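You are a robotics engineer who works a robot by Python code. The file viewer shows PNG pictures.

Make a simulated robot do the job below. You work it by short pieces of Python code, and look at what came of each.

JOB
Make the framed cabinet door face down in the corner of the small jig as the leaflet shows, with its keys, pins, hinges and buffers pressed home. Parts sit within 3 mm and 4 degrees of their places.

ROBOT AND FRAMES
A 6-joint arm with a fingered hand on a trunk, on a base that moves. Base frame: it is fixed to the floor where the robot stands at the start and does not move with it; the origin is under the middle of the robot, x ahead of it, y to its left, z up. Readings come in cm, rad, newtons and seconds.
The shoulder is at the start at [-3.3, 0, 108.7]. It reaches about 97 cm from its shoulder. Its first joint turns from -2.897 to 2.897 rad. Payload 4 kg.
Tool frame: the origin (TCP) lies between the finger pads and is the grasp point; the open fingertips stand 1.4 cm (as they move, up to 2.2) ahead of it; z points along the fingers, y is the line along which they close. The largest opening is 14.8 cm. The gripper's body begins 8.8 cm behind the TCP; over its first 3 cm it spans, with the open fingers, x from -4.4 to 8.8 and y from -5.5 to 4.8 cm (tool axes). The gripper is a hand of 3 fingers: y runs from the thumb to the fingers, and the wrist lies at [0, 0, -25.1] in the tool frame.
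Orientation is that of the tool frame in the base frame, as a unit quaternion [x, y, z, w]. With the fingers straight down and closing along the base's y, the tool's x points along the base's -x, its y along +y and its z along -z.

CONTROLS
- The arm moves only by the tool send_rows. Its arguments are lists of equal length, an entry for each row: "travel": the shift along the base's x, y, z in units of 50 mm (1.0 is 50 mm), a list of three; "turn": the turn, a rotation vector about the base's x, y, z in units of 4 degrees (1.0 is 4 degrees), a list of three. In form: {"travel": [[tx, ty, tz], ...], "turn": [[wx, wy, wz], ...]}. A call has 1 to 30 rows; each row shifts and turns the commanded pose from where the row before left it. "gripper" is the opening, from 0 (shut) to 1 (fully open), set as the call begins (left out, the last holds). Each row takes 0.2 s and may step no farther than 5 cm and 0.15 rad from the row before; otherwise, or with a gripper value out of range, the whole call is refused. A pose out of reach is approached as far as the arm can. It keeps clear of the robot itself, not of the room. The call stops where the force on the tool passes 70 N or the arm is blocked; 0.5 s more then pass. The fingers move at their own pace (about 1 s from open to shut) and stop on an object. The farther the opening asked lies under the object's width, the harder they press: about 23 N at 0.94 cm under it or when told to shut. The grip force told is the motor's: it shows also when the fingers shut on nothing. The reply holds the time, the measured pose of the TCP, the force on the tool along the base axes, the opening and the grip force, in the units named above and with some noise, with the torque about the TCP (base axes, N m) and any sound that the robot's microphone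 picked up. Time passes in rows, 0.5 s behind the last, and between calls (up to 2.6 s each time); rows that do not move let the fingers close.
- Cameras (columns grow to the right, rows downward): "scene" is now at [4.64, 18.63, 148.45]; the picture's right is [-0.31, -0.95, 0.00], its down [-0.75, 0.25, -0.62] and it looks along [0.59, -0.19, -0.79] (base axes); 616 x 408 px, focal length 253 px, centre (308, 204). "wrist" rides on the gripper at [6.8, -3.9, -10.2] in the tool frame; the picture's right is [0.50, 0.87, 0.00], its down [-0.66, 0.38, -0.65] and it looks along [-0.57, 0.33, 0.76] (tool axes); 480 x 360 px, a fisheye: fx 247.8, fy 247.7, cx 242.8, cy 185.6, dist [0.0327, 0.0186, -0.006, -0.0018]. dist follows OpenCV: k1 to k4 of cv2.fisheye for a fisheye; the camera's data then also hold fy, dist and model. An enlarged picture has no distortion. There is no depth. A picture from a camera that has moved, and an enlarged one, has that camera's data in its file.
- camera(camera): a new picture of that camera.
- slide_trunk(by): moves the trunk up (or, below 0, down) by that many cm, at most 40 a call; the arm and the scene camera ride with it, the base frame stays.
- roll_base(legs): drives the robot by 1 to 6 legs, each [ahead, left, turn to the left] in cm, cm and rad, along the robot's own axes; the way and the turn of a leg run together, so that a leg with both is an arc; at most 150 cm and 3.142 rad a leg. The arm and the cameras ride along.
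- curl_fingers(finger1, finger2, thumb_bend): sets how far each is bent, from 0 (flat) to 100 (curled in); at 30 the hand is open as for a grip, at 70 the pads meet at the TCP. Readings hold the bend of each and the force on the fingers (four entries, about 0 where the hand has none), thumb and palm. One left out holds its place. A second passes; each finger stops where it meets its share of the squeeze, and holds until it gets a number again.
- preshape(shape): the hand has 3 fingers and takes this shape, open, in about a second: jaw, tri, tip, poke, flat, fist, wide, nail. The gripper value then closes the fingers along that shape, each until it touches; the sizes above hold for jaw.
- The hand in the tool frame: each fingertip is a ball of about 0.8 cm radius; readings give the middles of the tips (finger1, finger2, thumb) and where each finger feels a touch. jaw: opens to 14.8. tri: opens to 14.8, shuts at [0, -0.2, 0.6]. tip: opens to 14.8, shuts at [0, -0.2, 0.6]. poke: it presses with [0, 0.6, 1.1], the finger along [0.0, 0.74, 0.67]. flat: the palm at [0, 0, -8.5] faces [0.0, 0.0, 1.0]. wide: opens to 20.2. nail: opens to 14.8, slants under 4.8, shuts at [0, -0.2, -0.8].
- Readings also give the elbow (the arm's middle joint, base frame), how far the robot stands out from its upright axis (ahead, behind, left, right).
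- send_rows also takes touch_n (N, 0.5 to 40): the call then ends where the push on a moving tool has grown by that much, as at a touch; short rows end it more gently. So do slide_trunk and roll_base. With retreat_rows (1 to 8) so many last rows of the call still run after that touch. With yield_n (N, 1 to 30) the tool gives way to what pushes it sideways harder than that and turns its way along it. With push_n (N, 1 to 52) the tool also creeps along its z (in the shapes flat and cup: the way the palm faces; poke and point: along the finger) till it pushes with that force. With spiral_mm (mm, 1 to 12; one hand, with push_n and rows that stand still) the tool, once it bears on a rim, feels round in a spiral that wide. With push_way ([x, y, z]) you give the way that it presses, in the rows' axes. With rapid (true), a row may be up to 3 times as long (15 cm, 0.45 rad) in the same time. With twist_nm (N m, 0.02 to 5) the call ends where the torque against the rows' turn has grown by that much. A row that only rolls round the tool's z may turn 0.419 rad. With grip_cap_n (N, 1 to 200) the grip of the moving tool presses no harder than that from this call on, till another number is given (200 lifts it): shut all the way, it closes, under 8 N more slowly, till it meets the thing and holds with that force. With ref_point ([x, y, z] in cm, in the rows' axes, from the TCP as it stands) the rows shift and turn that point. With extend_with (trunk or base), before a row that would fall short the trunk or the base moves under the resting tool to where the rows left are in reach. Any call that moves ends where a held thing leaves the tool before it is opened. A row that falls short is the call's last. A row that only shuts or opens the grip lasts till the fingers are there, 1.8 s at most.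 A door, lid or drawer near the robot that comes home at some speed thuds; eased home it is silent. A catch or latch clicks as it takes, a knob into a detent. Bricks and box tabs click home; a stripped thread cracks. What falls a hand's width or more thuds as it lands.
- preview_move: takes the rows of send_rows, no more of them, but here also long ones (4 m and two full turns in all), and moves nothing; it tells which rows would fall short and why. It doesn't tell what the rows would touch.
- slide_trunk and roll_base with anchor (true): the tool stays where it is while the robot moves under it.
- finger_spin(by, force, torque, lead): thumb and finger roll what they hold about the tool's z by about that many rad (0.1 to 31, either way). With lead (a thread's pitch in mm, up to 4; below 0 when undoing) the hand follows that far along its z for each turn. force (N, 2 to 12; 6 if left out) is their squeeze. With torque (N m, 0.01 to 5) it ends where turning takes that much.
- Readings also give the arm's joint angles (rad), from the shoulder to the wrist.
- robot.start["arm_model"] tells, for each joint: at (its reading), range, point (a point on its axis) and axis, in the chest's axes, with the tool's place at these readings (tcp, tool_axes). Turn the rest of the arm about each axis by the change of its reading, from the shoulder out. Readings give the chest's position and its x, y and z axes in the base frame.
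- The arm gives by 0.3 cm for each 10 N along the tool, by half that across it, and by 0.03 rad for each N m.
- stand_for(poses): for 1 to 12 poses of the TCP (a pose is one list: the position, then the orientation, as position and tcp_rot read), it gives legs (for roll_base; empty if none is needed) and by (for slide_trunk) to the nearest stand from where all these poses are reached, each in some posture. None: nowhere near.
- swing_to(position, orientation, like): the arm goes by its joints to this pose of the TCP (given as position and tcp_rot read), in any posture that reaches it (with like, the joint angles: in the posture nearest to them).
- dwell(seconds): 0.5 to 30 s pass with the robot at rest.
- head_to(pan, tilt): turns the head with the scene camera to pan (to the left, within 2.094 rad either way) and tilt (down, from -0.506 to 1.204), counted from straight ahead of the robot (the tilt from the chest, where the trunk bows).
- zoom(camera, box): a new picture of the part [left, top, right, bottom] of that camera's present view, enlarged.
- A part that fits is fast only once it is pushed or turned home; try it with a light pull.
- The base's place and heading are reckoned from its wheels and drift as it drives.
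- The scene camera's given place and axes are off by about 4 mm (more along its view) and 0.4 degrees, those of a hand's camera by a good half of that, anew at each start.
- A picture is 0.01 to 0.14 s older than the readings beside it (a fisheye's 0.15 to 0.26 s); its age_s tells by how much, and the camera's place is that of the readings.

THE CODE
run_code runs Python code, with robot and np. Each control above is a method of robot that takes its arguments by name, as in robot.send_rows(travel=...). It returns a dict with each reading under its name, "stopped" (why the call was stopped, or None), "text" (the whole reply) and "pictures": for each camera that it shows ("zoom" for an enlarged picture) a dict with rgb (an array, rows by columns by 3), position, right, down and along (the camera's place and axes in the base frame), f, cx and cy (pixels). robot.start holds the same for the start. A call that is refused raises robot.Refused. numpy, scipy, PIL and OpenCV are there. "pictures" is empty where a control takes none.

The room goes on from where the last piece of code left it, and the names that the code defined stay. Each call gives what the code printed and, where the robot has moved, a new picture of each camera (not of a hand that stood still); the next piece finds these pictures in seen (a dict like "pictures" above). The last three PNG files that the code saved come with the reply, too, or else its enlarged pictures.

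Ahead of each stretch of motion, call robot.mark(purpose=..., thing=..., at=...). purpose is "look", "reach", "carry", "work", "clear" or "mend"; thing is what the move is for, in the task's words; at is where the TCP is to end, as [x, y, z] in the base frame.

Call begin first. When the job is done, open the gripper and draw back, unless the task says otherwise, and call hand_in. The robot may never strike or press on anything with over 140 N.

Request:
begin()

```text
The code runs in /workdir/runs/start0.
time_s: 0.0
position: [34.42, -20.87, 113.92]
tcp_rot: [0.0, 1.0, 0.0, 0.0]
force: [0.8, 0.4, 0.3]
ft_torque: [-0.01, 0.0, -0.05]
grip_width: 14.79
gripper_force: 0.1
shape: jaw
bend: [30.0, 30.0, 30.0]
finger forces: [0.0, 0.1, 0.0, 0.0, 0.1, 0.0]
fingertips: [[7.14, 4.09, 0.62], [-7.07, 4.1, 0.67], [0.08, -8.13, 0.55]]
joint angles: [0.574, -0.003, 0.0, 1.728, 0.091, 1.283, -2.166]
elbow: [5.71, -2.2, 145.08]
trunk travel left (down, up): [-24.0, 7.7]
robot x, y, heading: [-0.26, -0.18, -0.0]
stands out: [42.6, 29.7, 35.2, 30.0]
chest position: [-6.21, -0.04, 109.17]
chest axes: [[0.987, 0.0, -0.1609], [0.0, 1.0, 0.0], [0.1609, 0.0, 0.987]]
head pan, tilt: [-0.318, 0.906]
at 0 s; pictures: scene, wrist
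```

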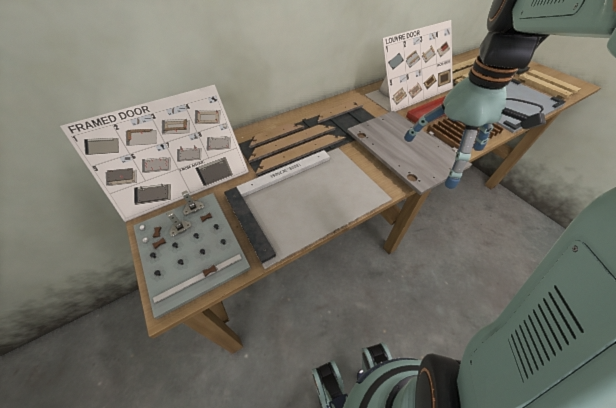

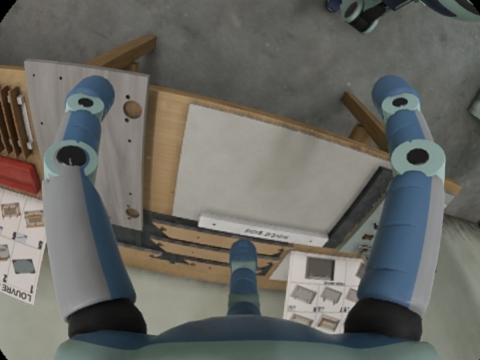

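```python
print(robot.start.keys())
print(robot.start['arm_model'])
from PIL import Image
import cv2
def save(p,name,s=1):
    im=Image.fromarray(p['rgb'])
    if s!=1: im=im.resize((int(im.width*s),int(im.height*s)),Image.LANCZOS)
    im.save(name)
r=robot.zoom(camera='scene',box=[55,75,255,225]); z=r['pictures']['zoom']; print(z['rgb'].shape,{k:v for k,v in z.items() if k!='rgb'})
save(z,'a.png')
r=robot.zoom(camera='scene',box=[120,180,260,325]); save(r['pictures']['zoom'],'b.png')
r=robot.zoom(camera='scene',box=[215,90,465,275]); save(r['pictures']['zoom'],'c.png')
print(r['text'])
```

```text
dict_keys(['stopped', 'text', 'time_s', 'position', 'tcp_rot', 'force', 'ft_torque', 'grip_width', 'gripper_force', 'shape', 'bend', 'finger forces', 'fingertips', 'joint angles', 'elbow', 'trunk travel left (down, up)', 'robot x, y, heading', 'stands out', 'chest position', 'chest axes', 'head pan, tilt', 'pictures', 'arm_model'])
{'at': [0.57439, -0.00349, 0.0, 1.72788, 0.09128, 1.28212, -2.16526], 'range': [[-2.86234, 2.86234], [-1.46608, 2.05949], [0.0, 0.0], [0.03491, 2.56563], [-2.86234, 2.86234], [-2.00713, 2.00713], [-3.00197, 3.00197]], 'point': [[3.0, 0.0, -16.75], [3.0, 0.0, 0.0], [2.97, 0.02, 11.23], [6.08, -2.0, 37.45], [15.75, -8.25, 39.52], [35.25, -20.87, 35.92], [36.37, -20.87, 29.01]], 'axis': [[0.0, 0.0, -1.0], [0.5433, 0.8396, 0.0], [0.0, 0.0, 0.0], [0.5433, 0.8396, 0.0], [0.8297, -0.5369, -0.1531], [0.5527, 0.8285, 0.0901], [0.1609, -0.0001, -0.987]], 'slides': [False, False, False, False, False, False, False], 'tcp': [39.28, -20.87, 11.18], 'tool_axes': [[-0.987, 0.0, -0.1609], [0.0, 1.0, -0.0001], [0.1609, -0.0001, -0.987]]}
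(408, 616, 3) {'position': array([  4.64,  18.63, 148.45]), 'right': array([-0.3115, -0.9502,  0.    ]), 'down': array([-0.7481,  0.2453, -0.6166]), 'along': array([ 0.586 , -0.1921, -0.7872]), 'f': 687.0, 'cx': 724.2, 'cy': 350.9, 'age_s': 0.039}
2.21 times; it has an f, cx and cy of its own
at 0 s; pictures: a.png, b.png, c.png
```

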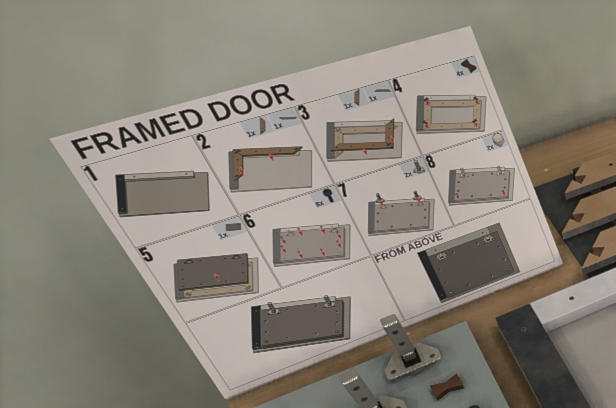

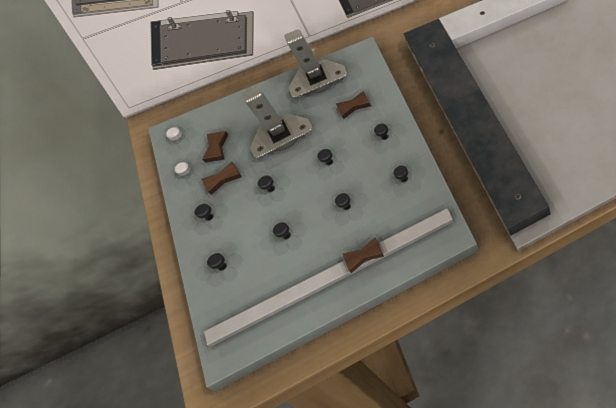

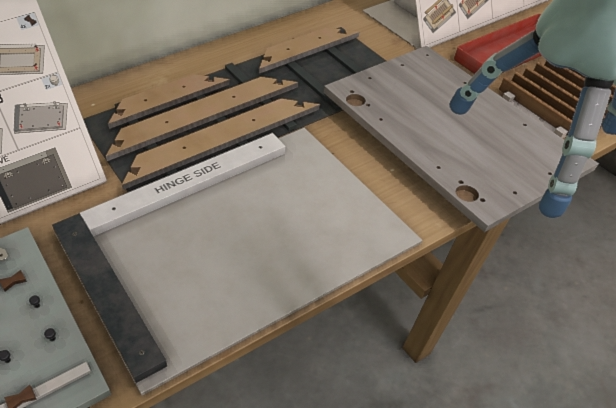

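```python
def Z(box,name=None,cam='scene',s=1):
    r=robot.zoom(camera=cam,box=[float(b) for b in box]); z=r['pictures']['zoom']
    if name: save(z,name,s)
    return z
Z([75,115,165,175],'a.png',s=2);Z([145,90,235,150],'b.png',s=2);Z([100,150,190,210],'c.png',s=2)
```

```text
at 0 s; pictures: a.png, b.png, c.png
```

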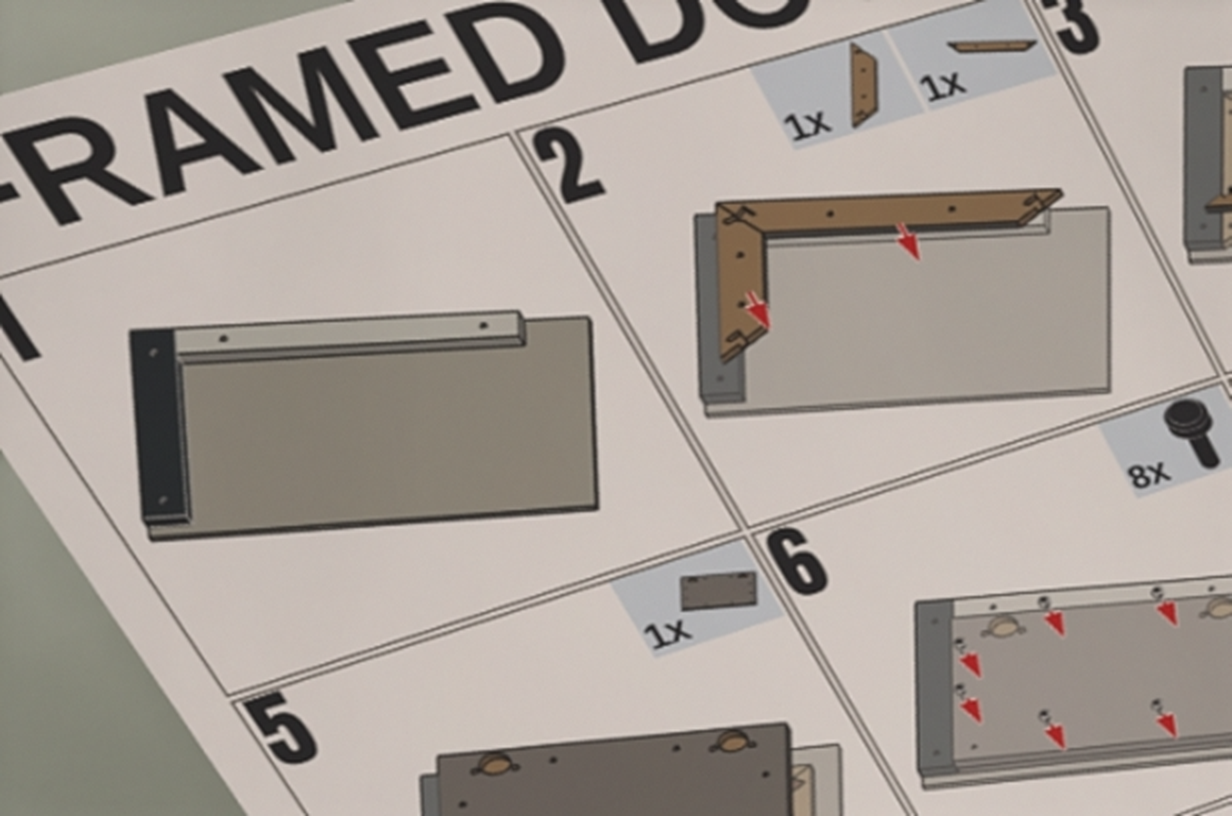

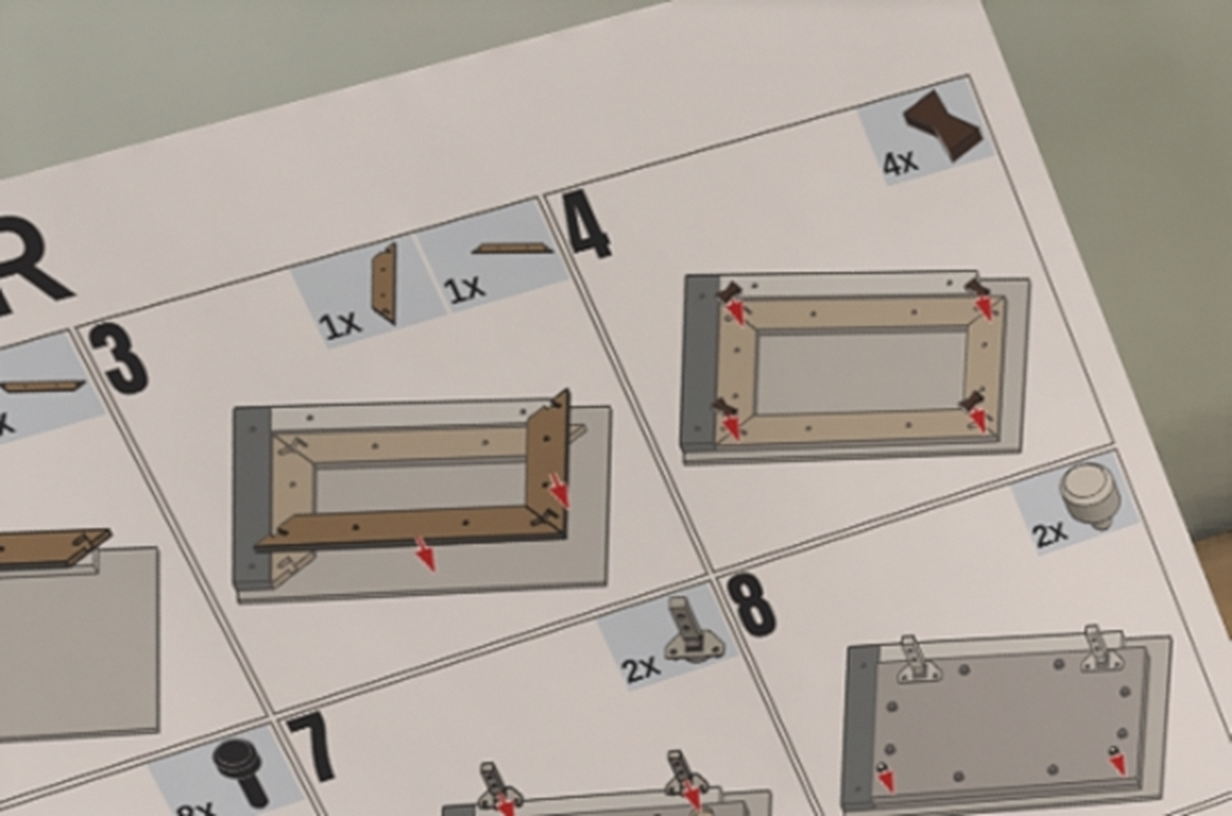

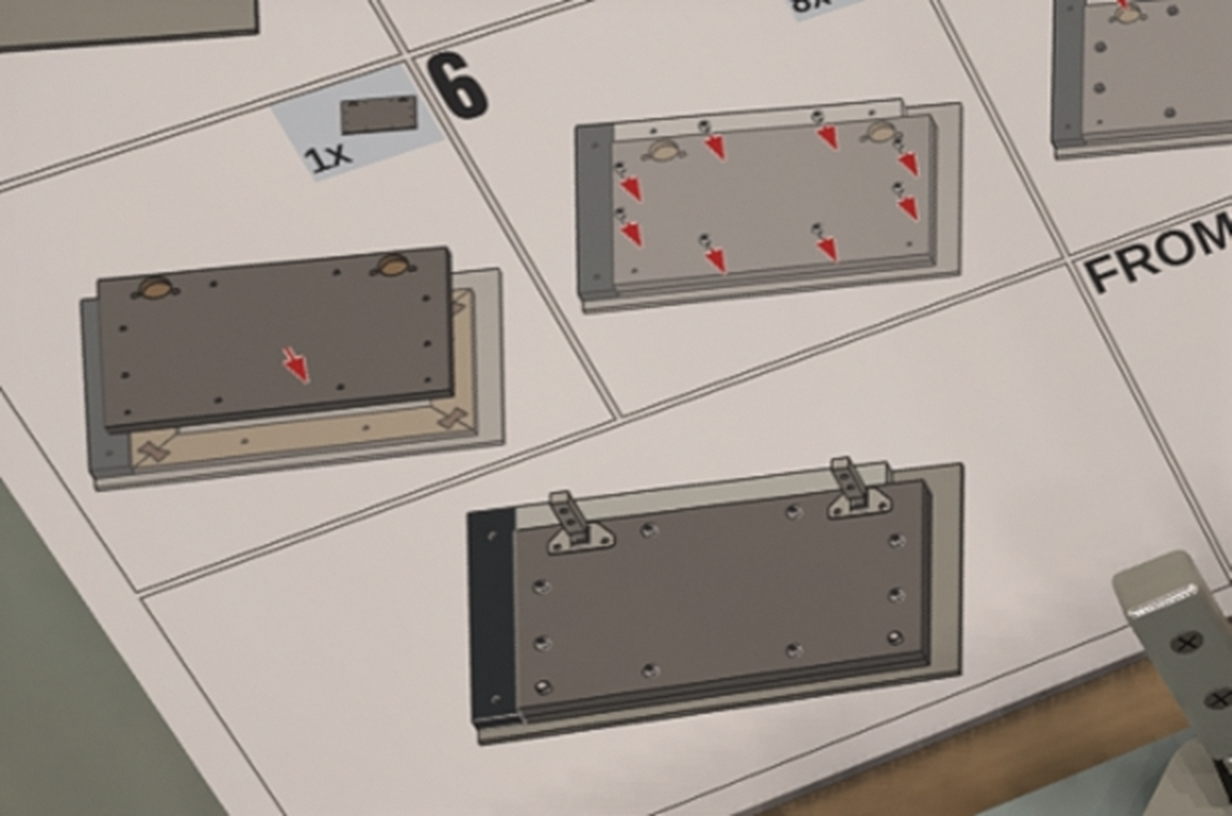

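```python
Z([160,125,250,185],'a.png',s=2);Z([115,160,205,220],'b.png',s=2);Z([370,10,480,110],'c.png',s=2)
```

```text
at 0 s; pictures: a.png, b.png, c.png
```

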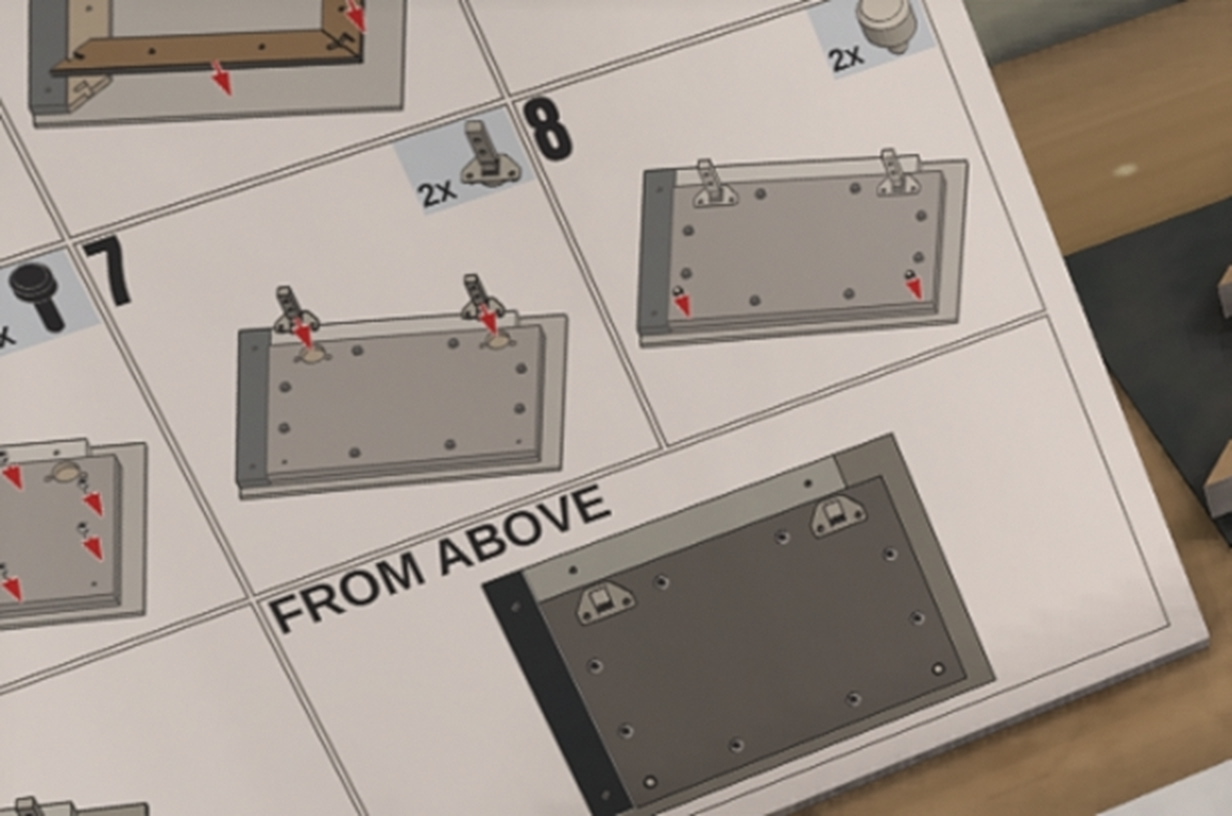

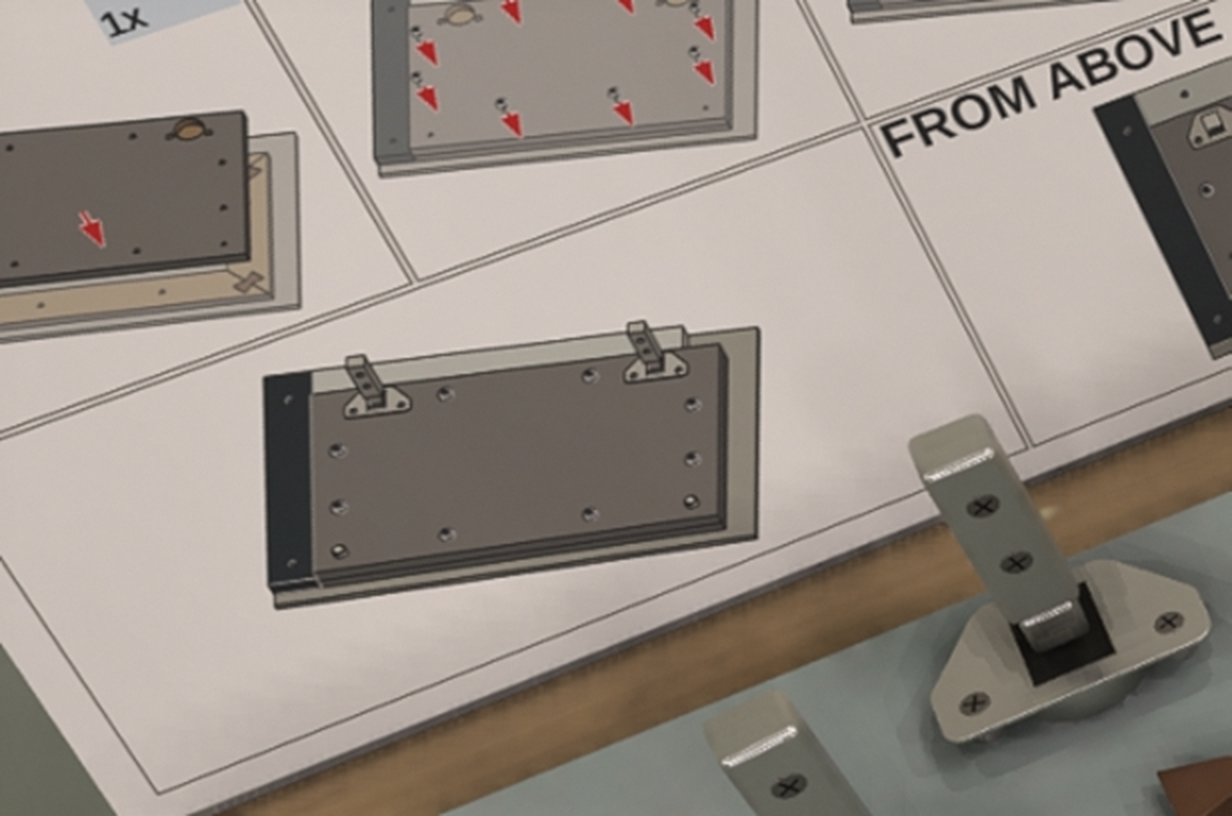

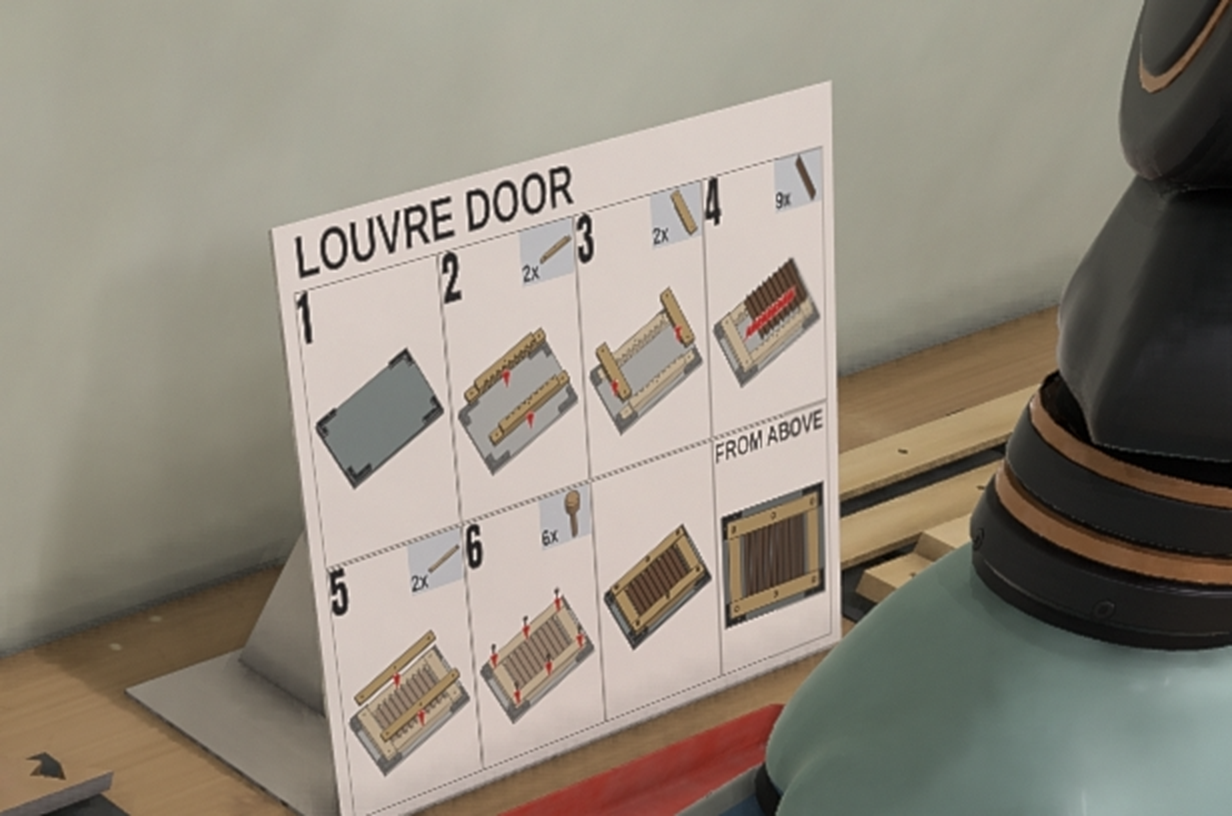

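```python
zA=Z([230,105,335,175],'a.png',s=2);zB=Z([295,90,400,160],'b.png',s=2);zC=Z([340,100,470,200],'c.png',s=2)
```

```text
at 0 s; pictures: a.png, b.png, c.png
```

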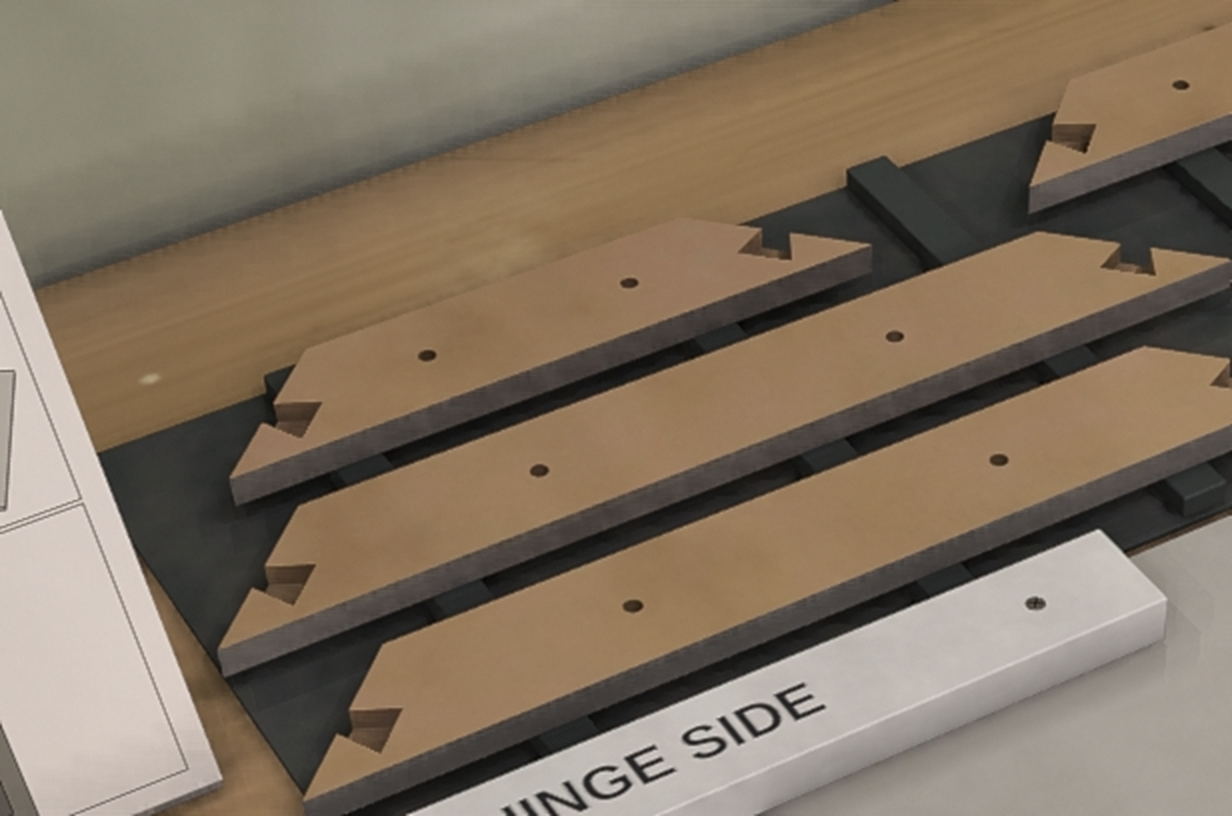

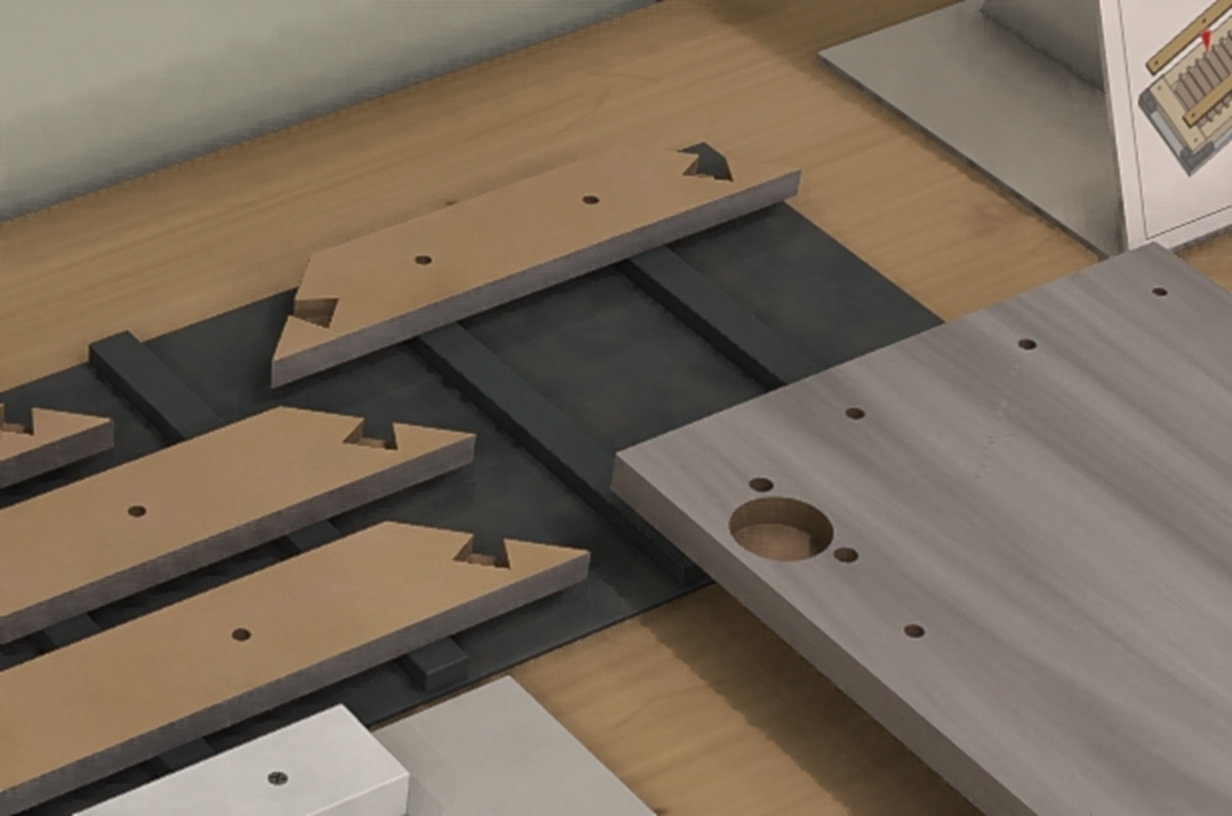

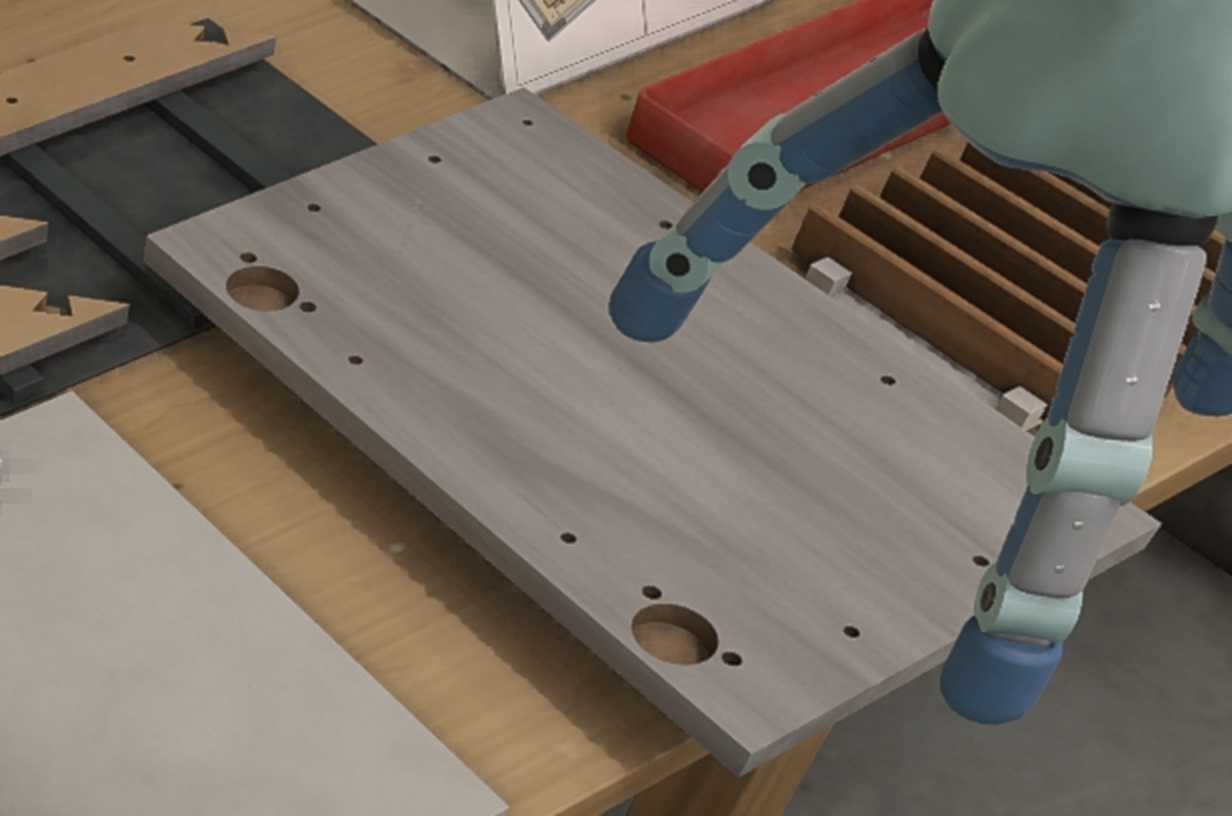

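```python
zD=Z([130,185,235,255],'a.png',s=2);zE=Z([140,240,255,316],'b.png',s=2);zF=Z([215,140,395,275],'c.png',s=2)
```

```text
at 0 s; pictures: a.png, b.png, c.png
```

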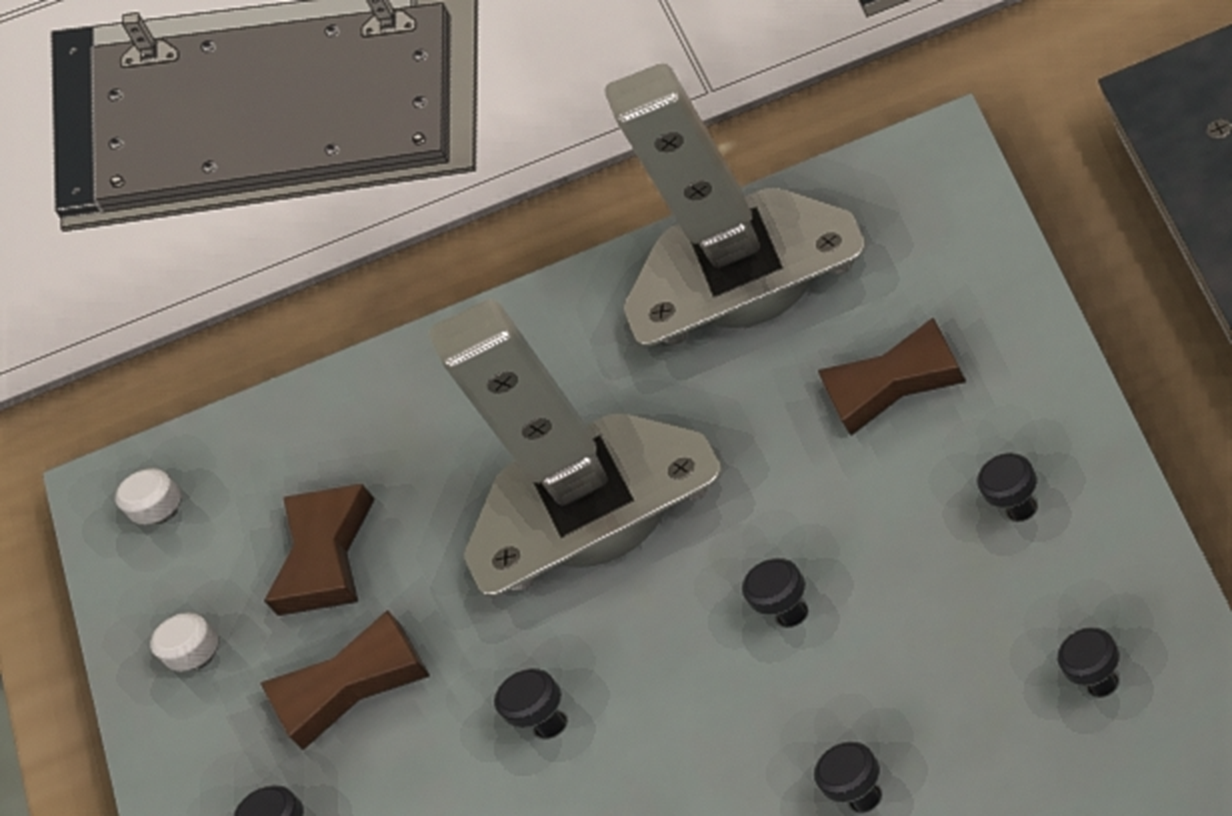

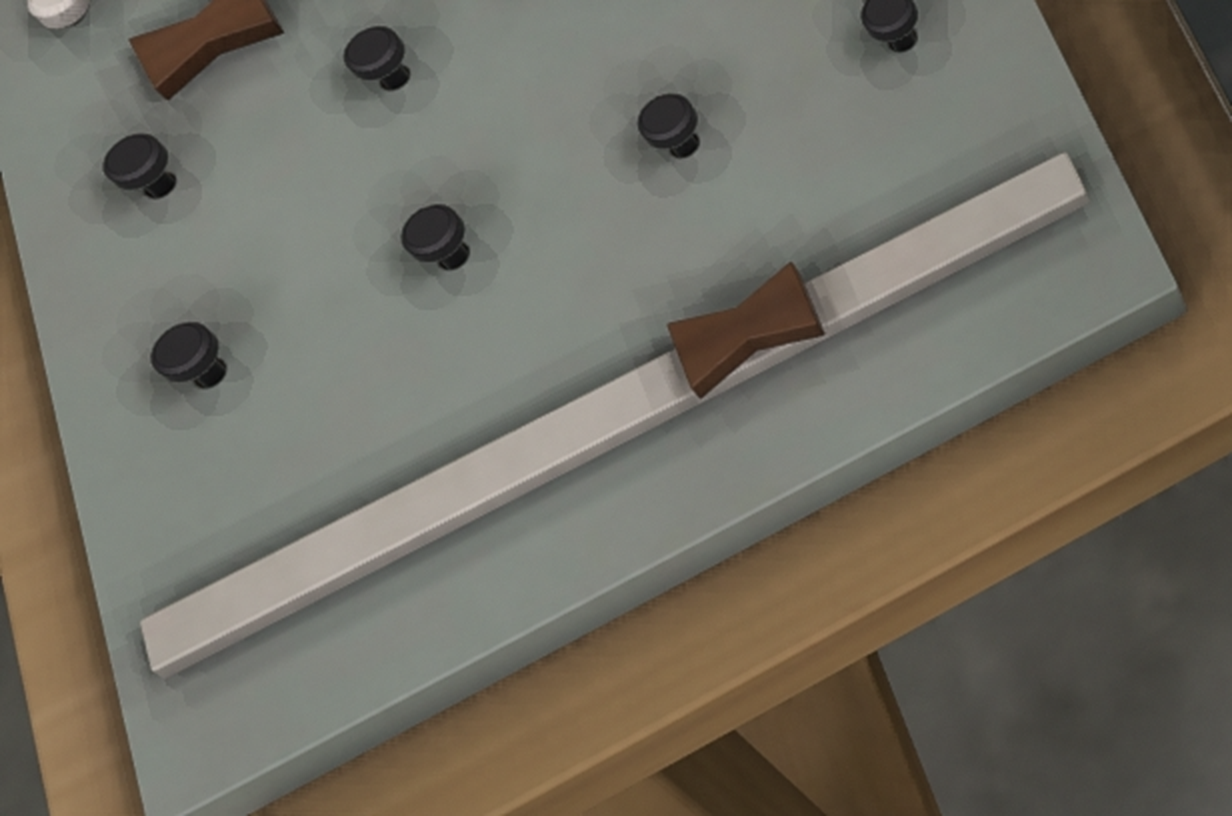

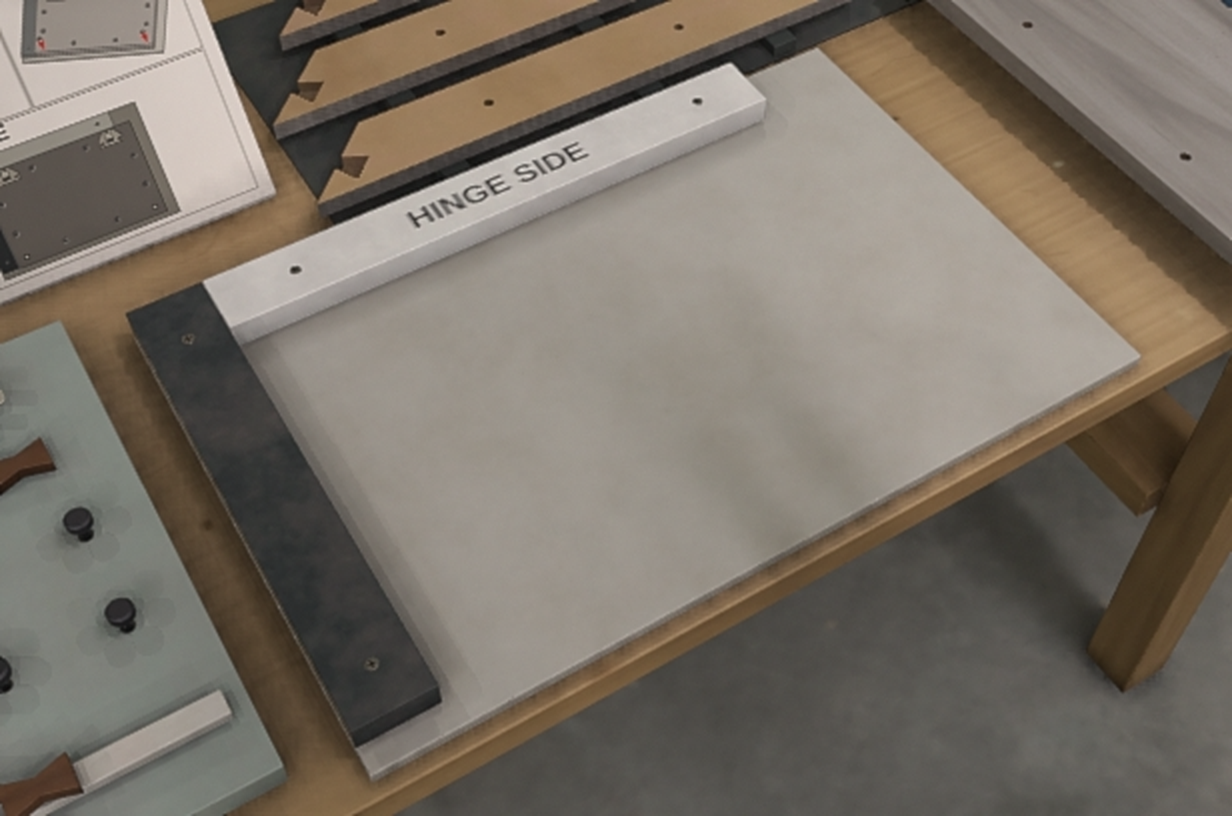

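```python
w=robot.camera(camera='wrist')['pictures']['wrist']; print({k:v for k,v in w.items() if k!='rgb'})
wA=Z([120,80,400,290],'a.png',cam='wrist',s=2);print({k:v for k,v in wA.items() if k!='rgb'},wA['rgb'].shape)
wB=Z([10,45,200,240],'b.png',cam='wrist',s=2)
wC=Z([130,190,300,300],'c.png',cam='wrist',s=2)
```

```text
{'position': array([ 27.54, -24.91, 124.12]), 'right': array([-5.00e-01,  8.66e-01,  1.00e-04]), 'down': array([0.6544, 0.3778, 0.655 ]), 'along': array([ 0.5672,  0.3276, -0.7556]), 'f': 247.8, 'cx': 242.8, 'cy': 185.6, 'fy': 247.7, 'dist': array([ 0.0327,  0.0186, -0.006 , -0.0018]), 'model': 'fisheye', 'age_s': 0.208}
{'position': array([ 27.54, -24.91, 124.12]), 'right': array([-5.00e-01,  8.66e-01,  1.00e-04]), 'down': array([0.6544, 0.3778, 0.655 ]), 'along': array([ 0.5672,  0.3276, -0.7556]), 'f': 359.1, 'cx': 203.7, 'cy': 241.0, 'age_s': 0.208} (480, 480, 3)
at 0 s; pictures: a.png, b.png, c.png
```

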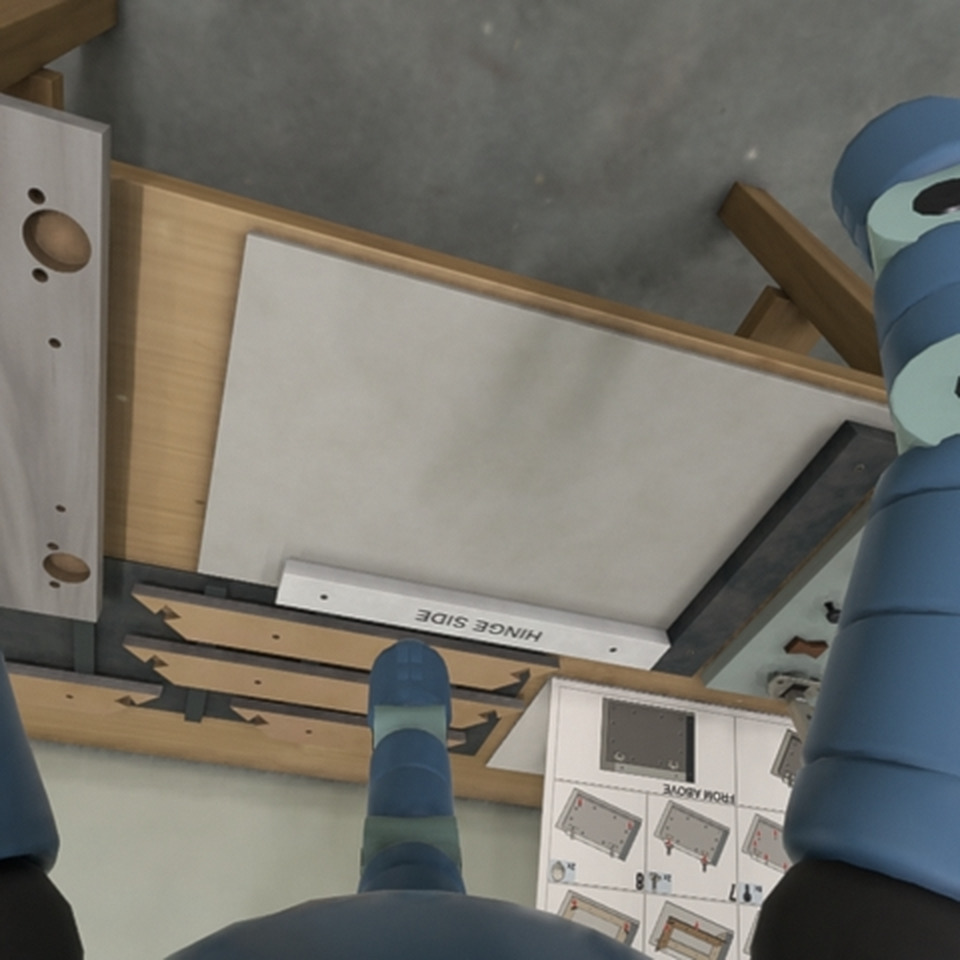

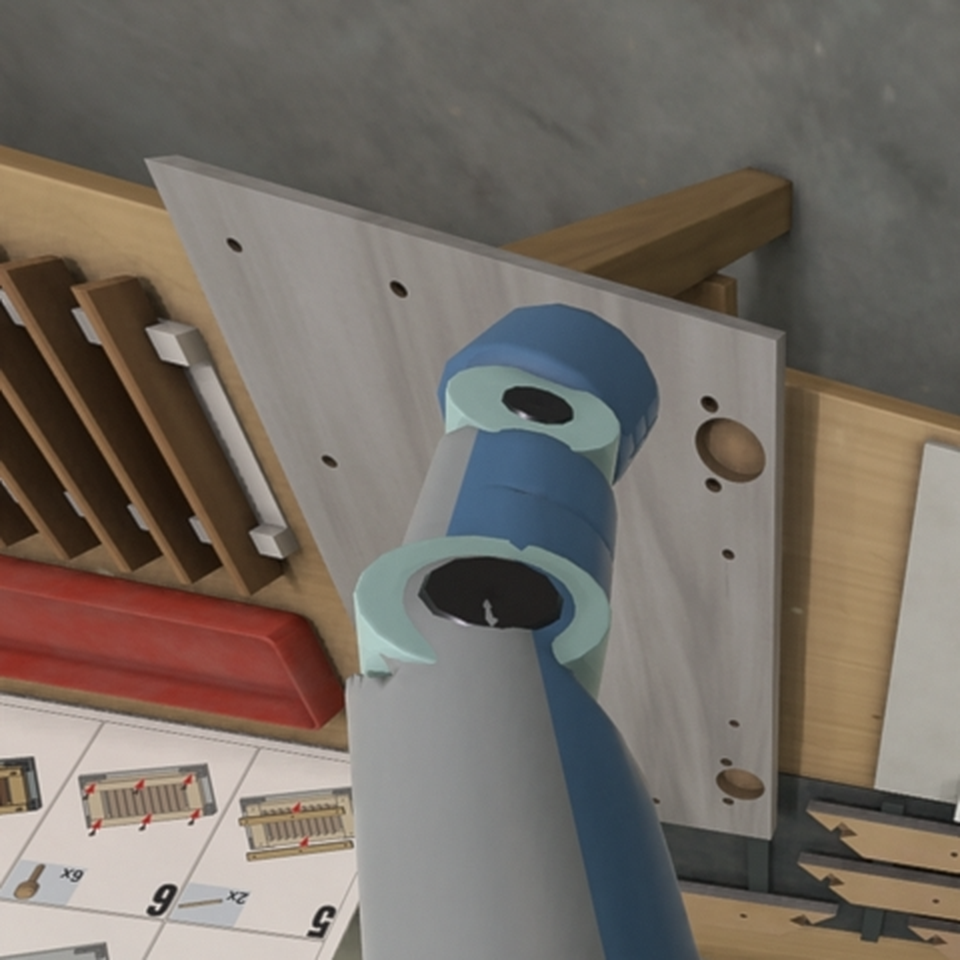

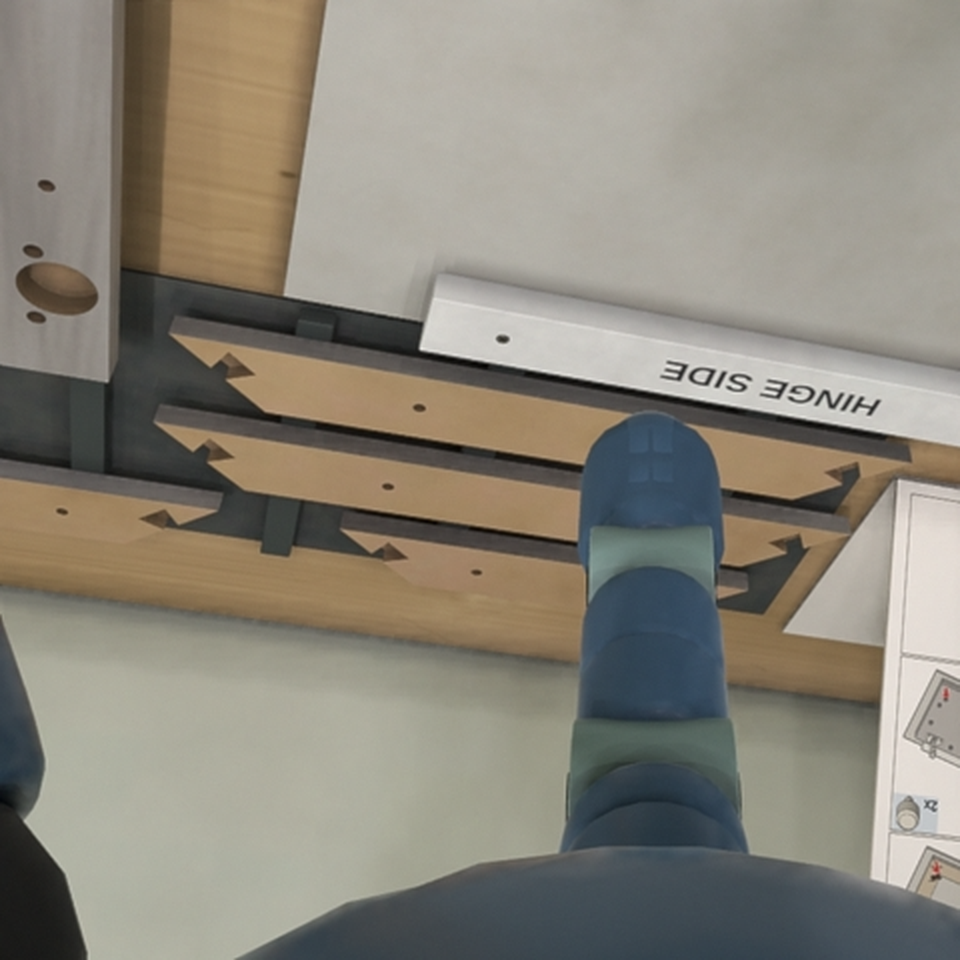

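```python
from scipy.spatial.transform import Rotation as Rot
np.set_printoptions(precision=3,suppress=True,linewidth=150)
def ray(p,u,v,s=1):
    # u,v in picture scaled by s
    u=(u+0.5)/s-0.5; v=(v+0.5)/s-0.5
    x=(u-p['cx'])/p['f']; y=(v-p['cy'])/p.get('fy',p['f'])
    if p.get('model')=='fisheye':
        rd=np.hypot(x,y); th=rd; k=p['dist']
        for i in range(20):
            th=rd/(1+k[0]*th**2+k[1]*th**4+k[2]*th**6+k[3]*th**8)
        sc=np.tan(th)/max(rd,1e-9); x*=sc;y*=sc
    d=np.array(p['along'])+x*np.array(p['right'])+y*np.array(p['down'])
    return np.array(p['position'],float),d/np.linalg.norm(d)
def onz(p,u,v,z,s=1):
    o,d=ray(p,u,v,s); return o+d*(z-o[2])/d[2]
def proj(p,P,s=1):
    P=np.atleast_2d(P).astype(float)-np.array(p['position'])
    M=np.array([p['right'],p['down'],p['along']]).T
    c=np.linalg.solve(M,P.T).T
    x=c[:,0]/c[:,2];y=c[:,1]/c[:,2]
    if p.get('model')=='fisheye':
        r=np.hypot(x,y);th=np.arctan2(np.hypot(c[:,0],c[:,1]),c[:,2]);k=p['dist']
        td=th*(1+k[0]*th**2+k[1]*th**4+k[2]*th**6+k[3]*th**8)
        n=np.maximum(np.hypot(c[:,0],c[:,1]),1e-9)
        x=c[:,0]/n*td;y=c[:,1]/n*td
    u=x*p['f']+p['cx'];v=y*p.get('fy',p['f'])+p['cy']
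    return np.stack([(u+0.5)*s-0.5,(v+0.5)*s-0.5],1)
def tri(rays):
    A=np.zeros((3,3));b=np.zeros(3)
    for o,d in rays:
        M=np.eye(3)-np.outer(d,d);A+=M;b+=M@o
    P=np.linalg.solve(A,b)
    return P,[round(float(np.linalg.norm(np.cross(P-o,d))),2) for o,d in rays]
T={'jig FR':((zF,1138,355),(wA,247,234)),
'jig BR':((zF,817,48),(wA,198,571)),
'white screwR':((zA,1035,603),(wC,502,339)),
'white screwL':((zF,295,269),(wA,613,650)),
'black screwF':((zF,372,663),(wA,860,467)),
'L1 holeR':((zA,998,460),(wC,419,408)),
'L2 holeR':((zA,894,336),(wC,388,486)),
'S1 holeR':((zA,629,283),(wC,476,572)),
'S2 holeL':((zB,423,260),(wC,62,511)),
'pan h1':((zC,732,659),(wB,709,404)),
'pan h2':((zC,652,592),(wB,713,485)),
'pan h3':((zC,568,538),(wB,728,554)),
'pan h4':((zC,355,360),(wB,734,723)),
'pan h5':((zC,248,258),(wB,728,801)),
'pan h6':((zC,980,561),(wB,399,289)),
'pan h7':((zC,888,380),(wB,329,461)),
'pan c':((zC,750,756),(wB,777,340)),
'table spot':((zC,398,548),(wB,796,610)),
'table spot2':((zC,178,486),(wC,288,174)),
}
for k,(a,b) in T.items():
    print(k,*tri([ray(*a,2),ray(*b,2)]))
```

```text
jig FR [ 46.839 -24.744  82.676] [0.18, 0.18]
jig BR [ 76.297 -17.515  82.982] [0.24, 0.24]
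white screwR [71.949 -7.569 84.802] [0.19, 0.19]
white screwL [65.679 18.657 84.727] [0.31, 0.31]
black screwF [40.095 19.679 84.642] [0.33, 0.33]
L1 holeR [79.265 -8.845 84.636] [0.2, 0.2]
L2 holeR [86.693 -7.557 84.67 ] [0.25, 0.25]
S1 holeR [92.54   0.502 84.664] [0.27, 0.27]
S2 holeL [ 97.953 -22.694  84.827] [0.23, 0.23]
pan h1 [ 48.41  -34.92   86.652] [0.05, 0.05]
pan h2 [ 52.721 -33.828  86.742] [0.06, 0.06]
pan h3 [ 56.731 -32.215  86.677] [0.09, 0.09]
pan h4 [ 70.251 -28.921  86.732] [0.14, 0.14]
pan h5 [ 78.821 -27.478  86.794] [0.15, 0.15]
pan h6 [ 50.039 -48.163  86.753] [0.01, 0.01]
pan h7 [ 61.18  -51.46   87.004] [0.03, 0.03]
pan c [ 43.773 -32.773  86.464] [0.04, 0.04]
table spot [ 62.335 -28.086  82.226] [0.1, 0.1]
table spot2 [ 68.955 -19.983  82.502] [0.18, 0.18]
at 0 s; pictures: none, as the robot has not moved
```

```python
def ortho(pics,z,xr,yr,ppc=20,ang=0.0,org=(0,0),grid=None):
    # picture: up = +x', left=+y'
    c,s=np.cos(ang),np.sin(ang)
    H=int((xr[1]-xr[0])*ppc);W=int((yr[1]-yr[0])*ppc)
    xs=xr[1]-(np.arange(H)+0.5)/ppc; ys=yr[1]-(np.arange(W)+0.5)/ppc
    X,Y=np.meshgrid(xs,ys,indexing='ij')
    P=np.stack([org[0]+c*X-s*Y,org[1]+s*X+c*Y,np.full_like(X,z)],-1).reshape(-1,3)
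    out=np.zeros((H,W,3),np.uint8)
    for p in pics:
        uv=proj(p,P).reshape(H,W,2).astype(np.float32)
        h,w=p['rgb'].shape[:2]
        m=(uv[...,0]>=0)&(uv[...,0]<=w-1)&(uv[...,1]>=0)&(uv[...,1]<=h-1)&(((P-p['position'])@p['along']).reshape(H,W)>0)
        im=cv2.remap(p['rgb'],uv[...,0],uv[...,1],cv2.INTER_CUBIC)
        out[m]=im[m]
    if grid:
        for x in np.arange(np.ceil(xr[0]/grid)*grid,xr[1],grid):
            r=int(round((xr[1]-x)*ppc-0.5)); 
            if 0<=r<H: out[r,:]=(0.75*out[r,:]+0.25*np.array([0,255,255])).astype(np.uint8); cv2.putText(out,f'{x:g}',(2,r-2),0,0.4,(255,255,0),1)
        for y in np.arange(np.ceil(yr[0]/grid)*grid,yr[1],grid):
            r=int(round((yr[1]-y)*ppc-0.5)); 
            if 0<=r<W: out[:,r]=(0.75*out[:,r]+0.25*np.array([0,255,255])).astype(np.uint8); cv2.putText(out,f'{y:g}',(r+2,12),0,0.4,(255,255,0),1)
    return out
def tiles(box,cam='scene',w=100,h=66):
    out=[]
    for x in np.arange(box[0],box[2],w*0.9):
        for y in np.arange(box[1],box[3],h*0.9):
            out.append(Z([x,y,min(x+w,616),min(y+h,408)],cam=cam))
    return out
sc0=robot.camera(camera='scene')['pictures']['scene']
TL0=tiles([110,85,480,330])
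A0=np.radians(13.4)
Image.fromarray(ortho([sc0]+TL0,84.7,(30,105),(-80,45),11,A0,grid=5)).save('a.png')
```

```text
at 0 s; pictures: a.png
```

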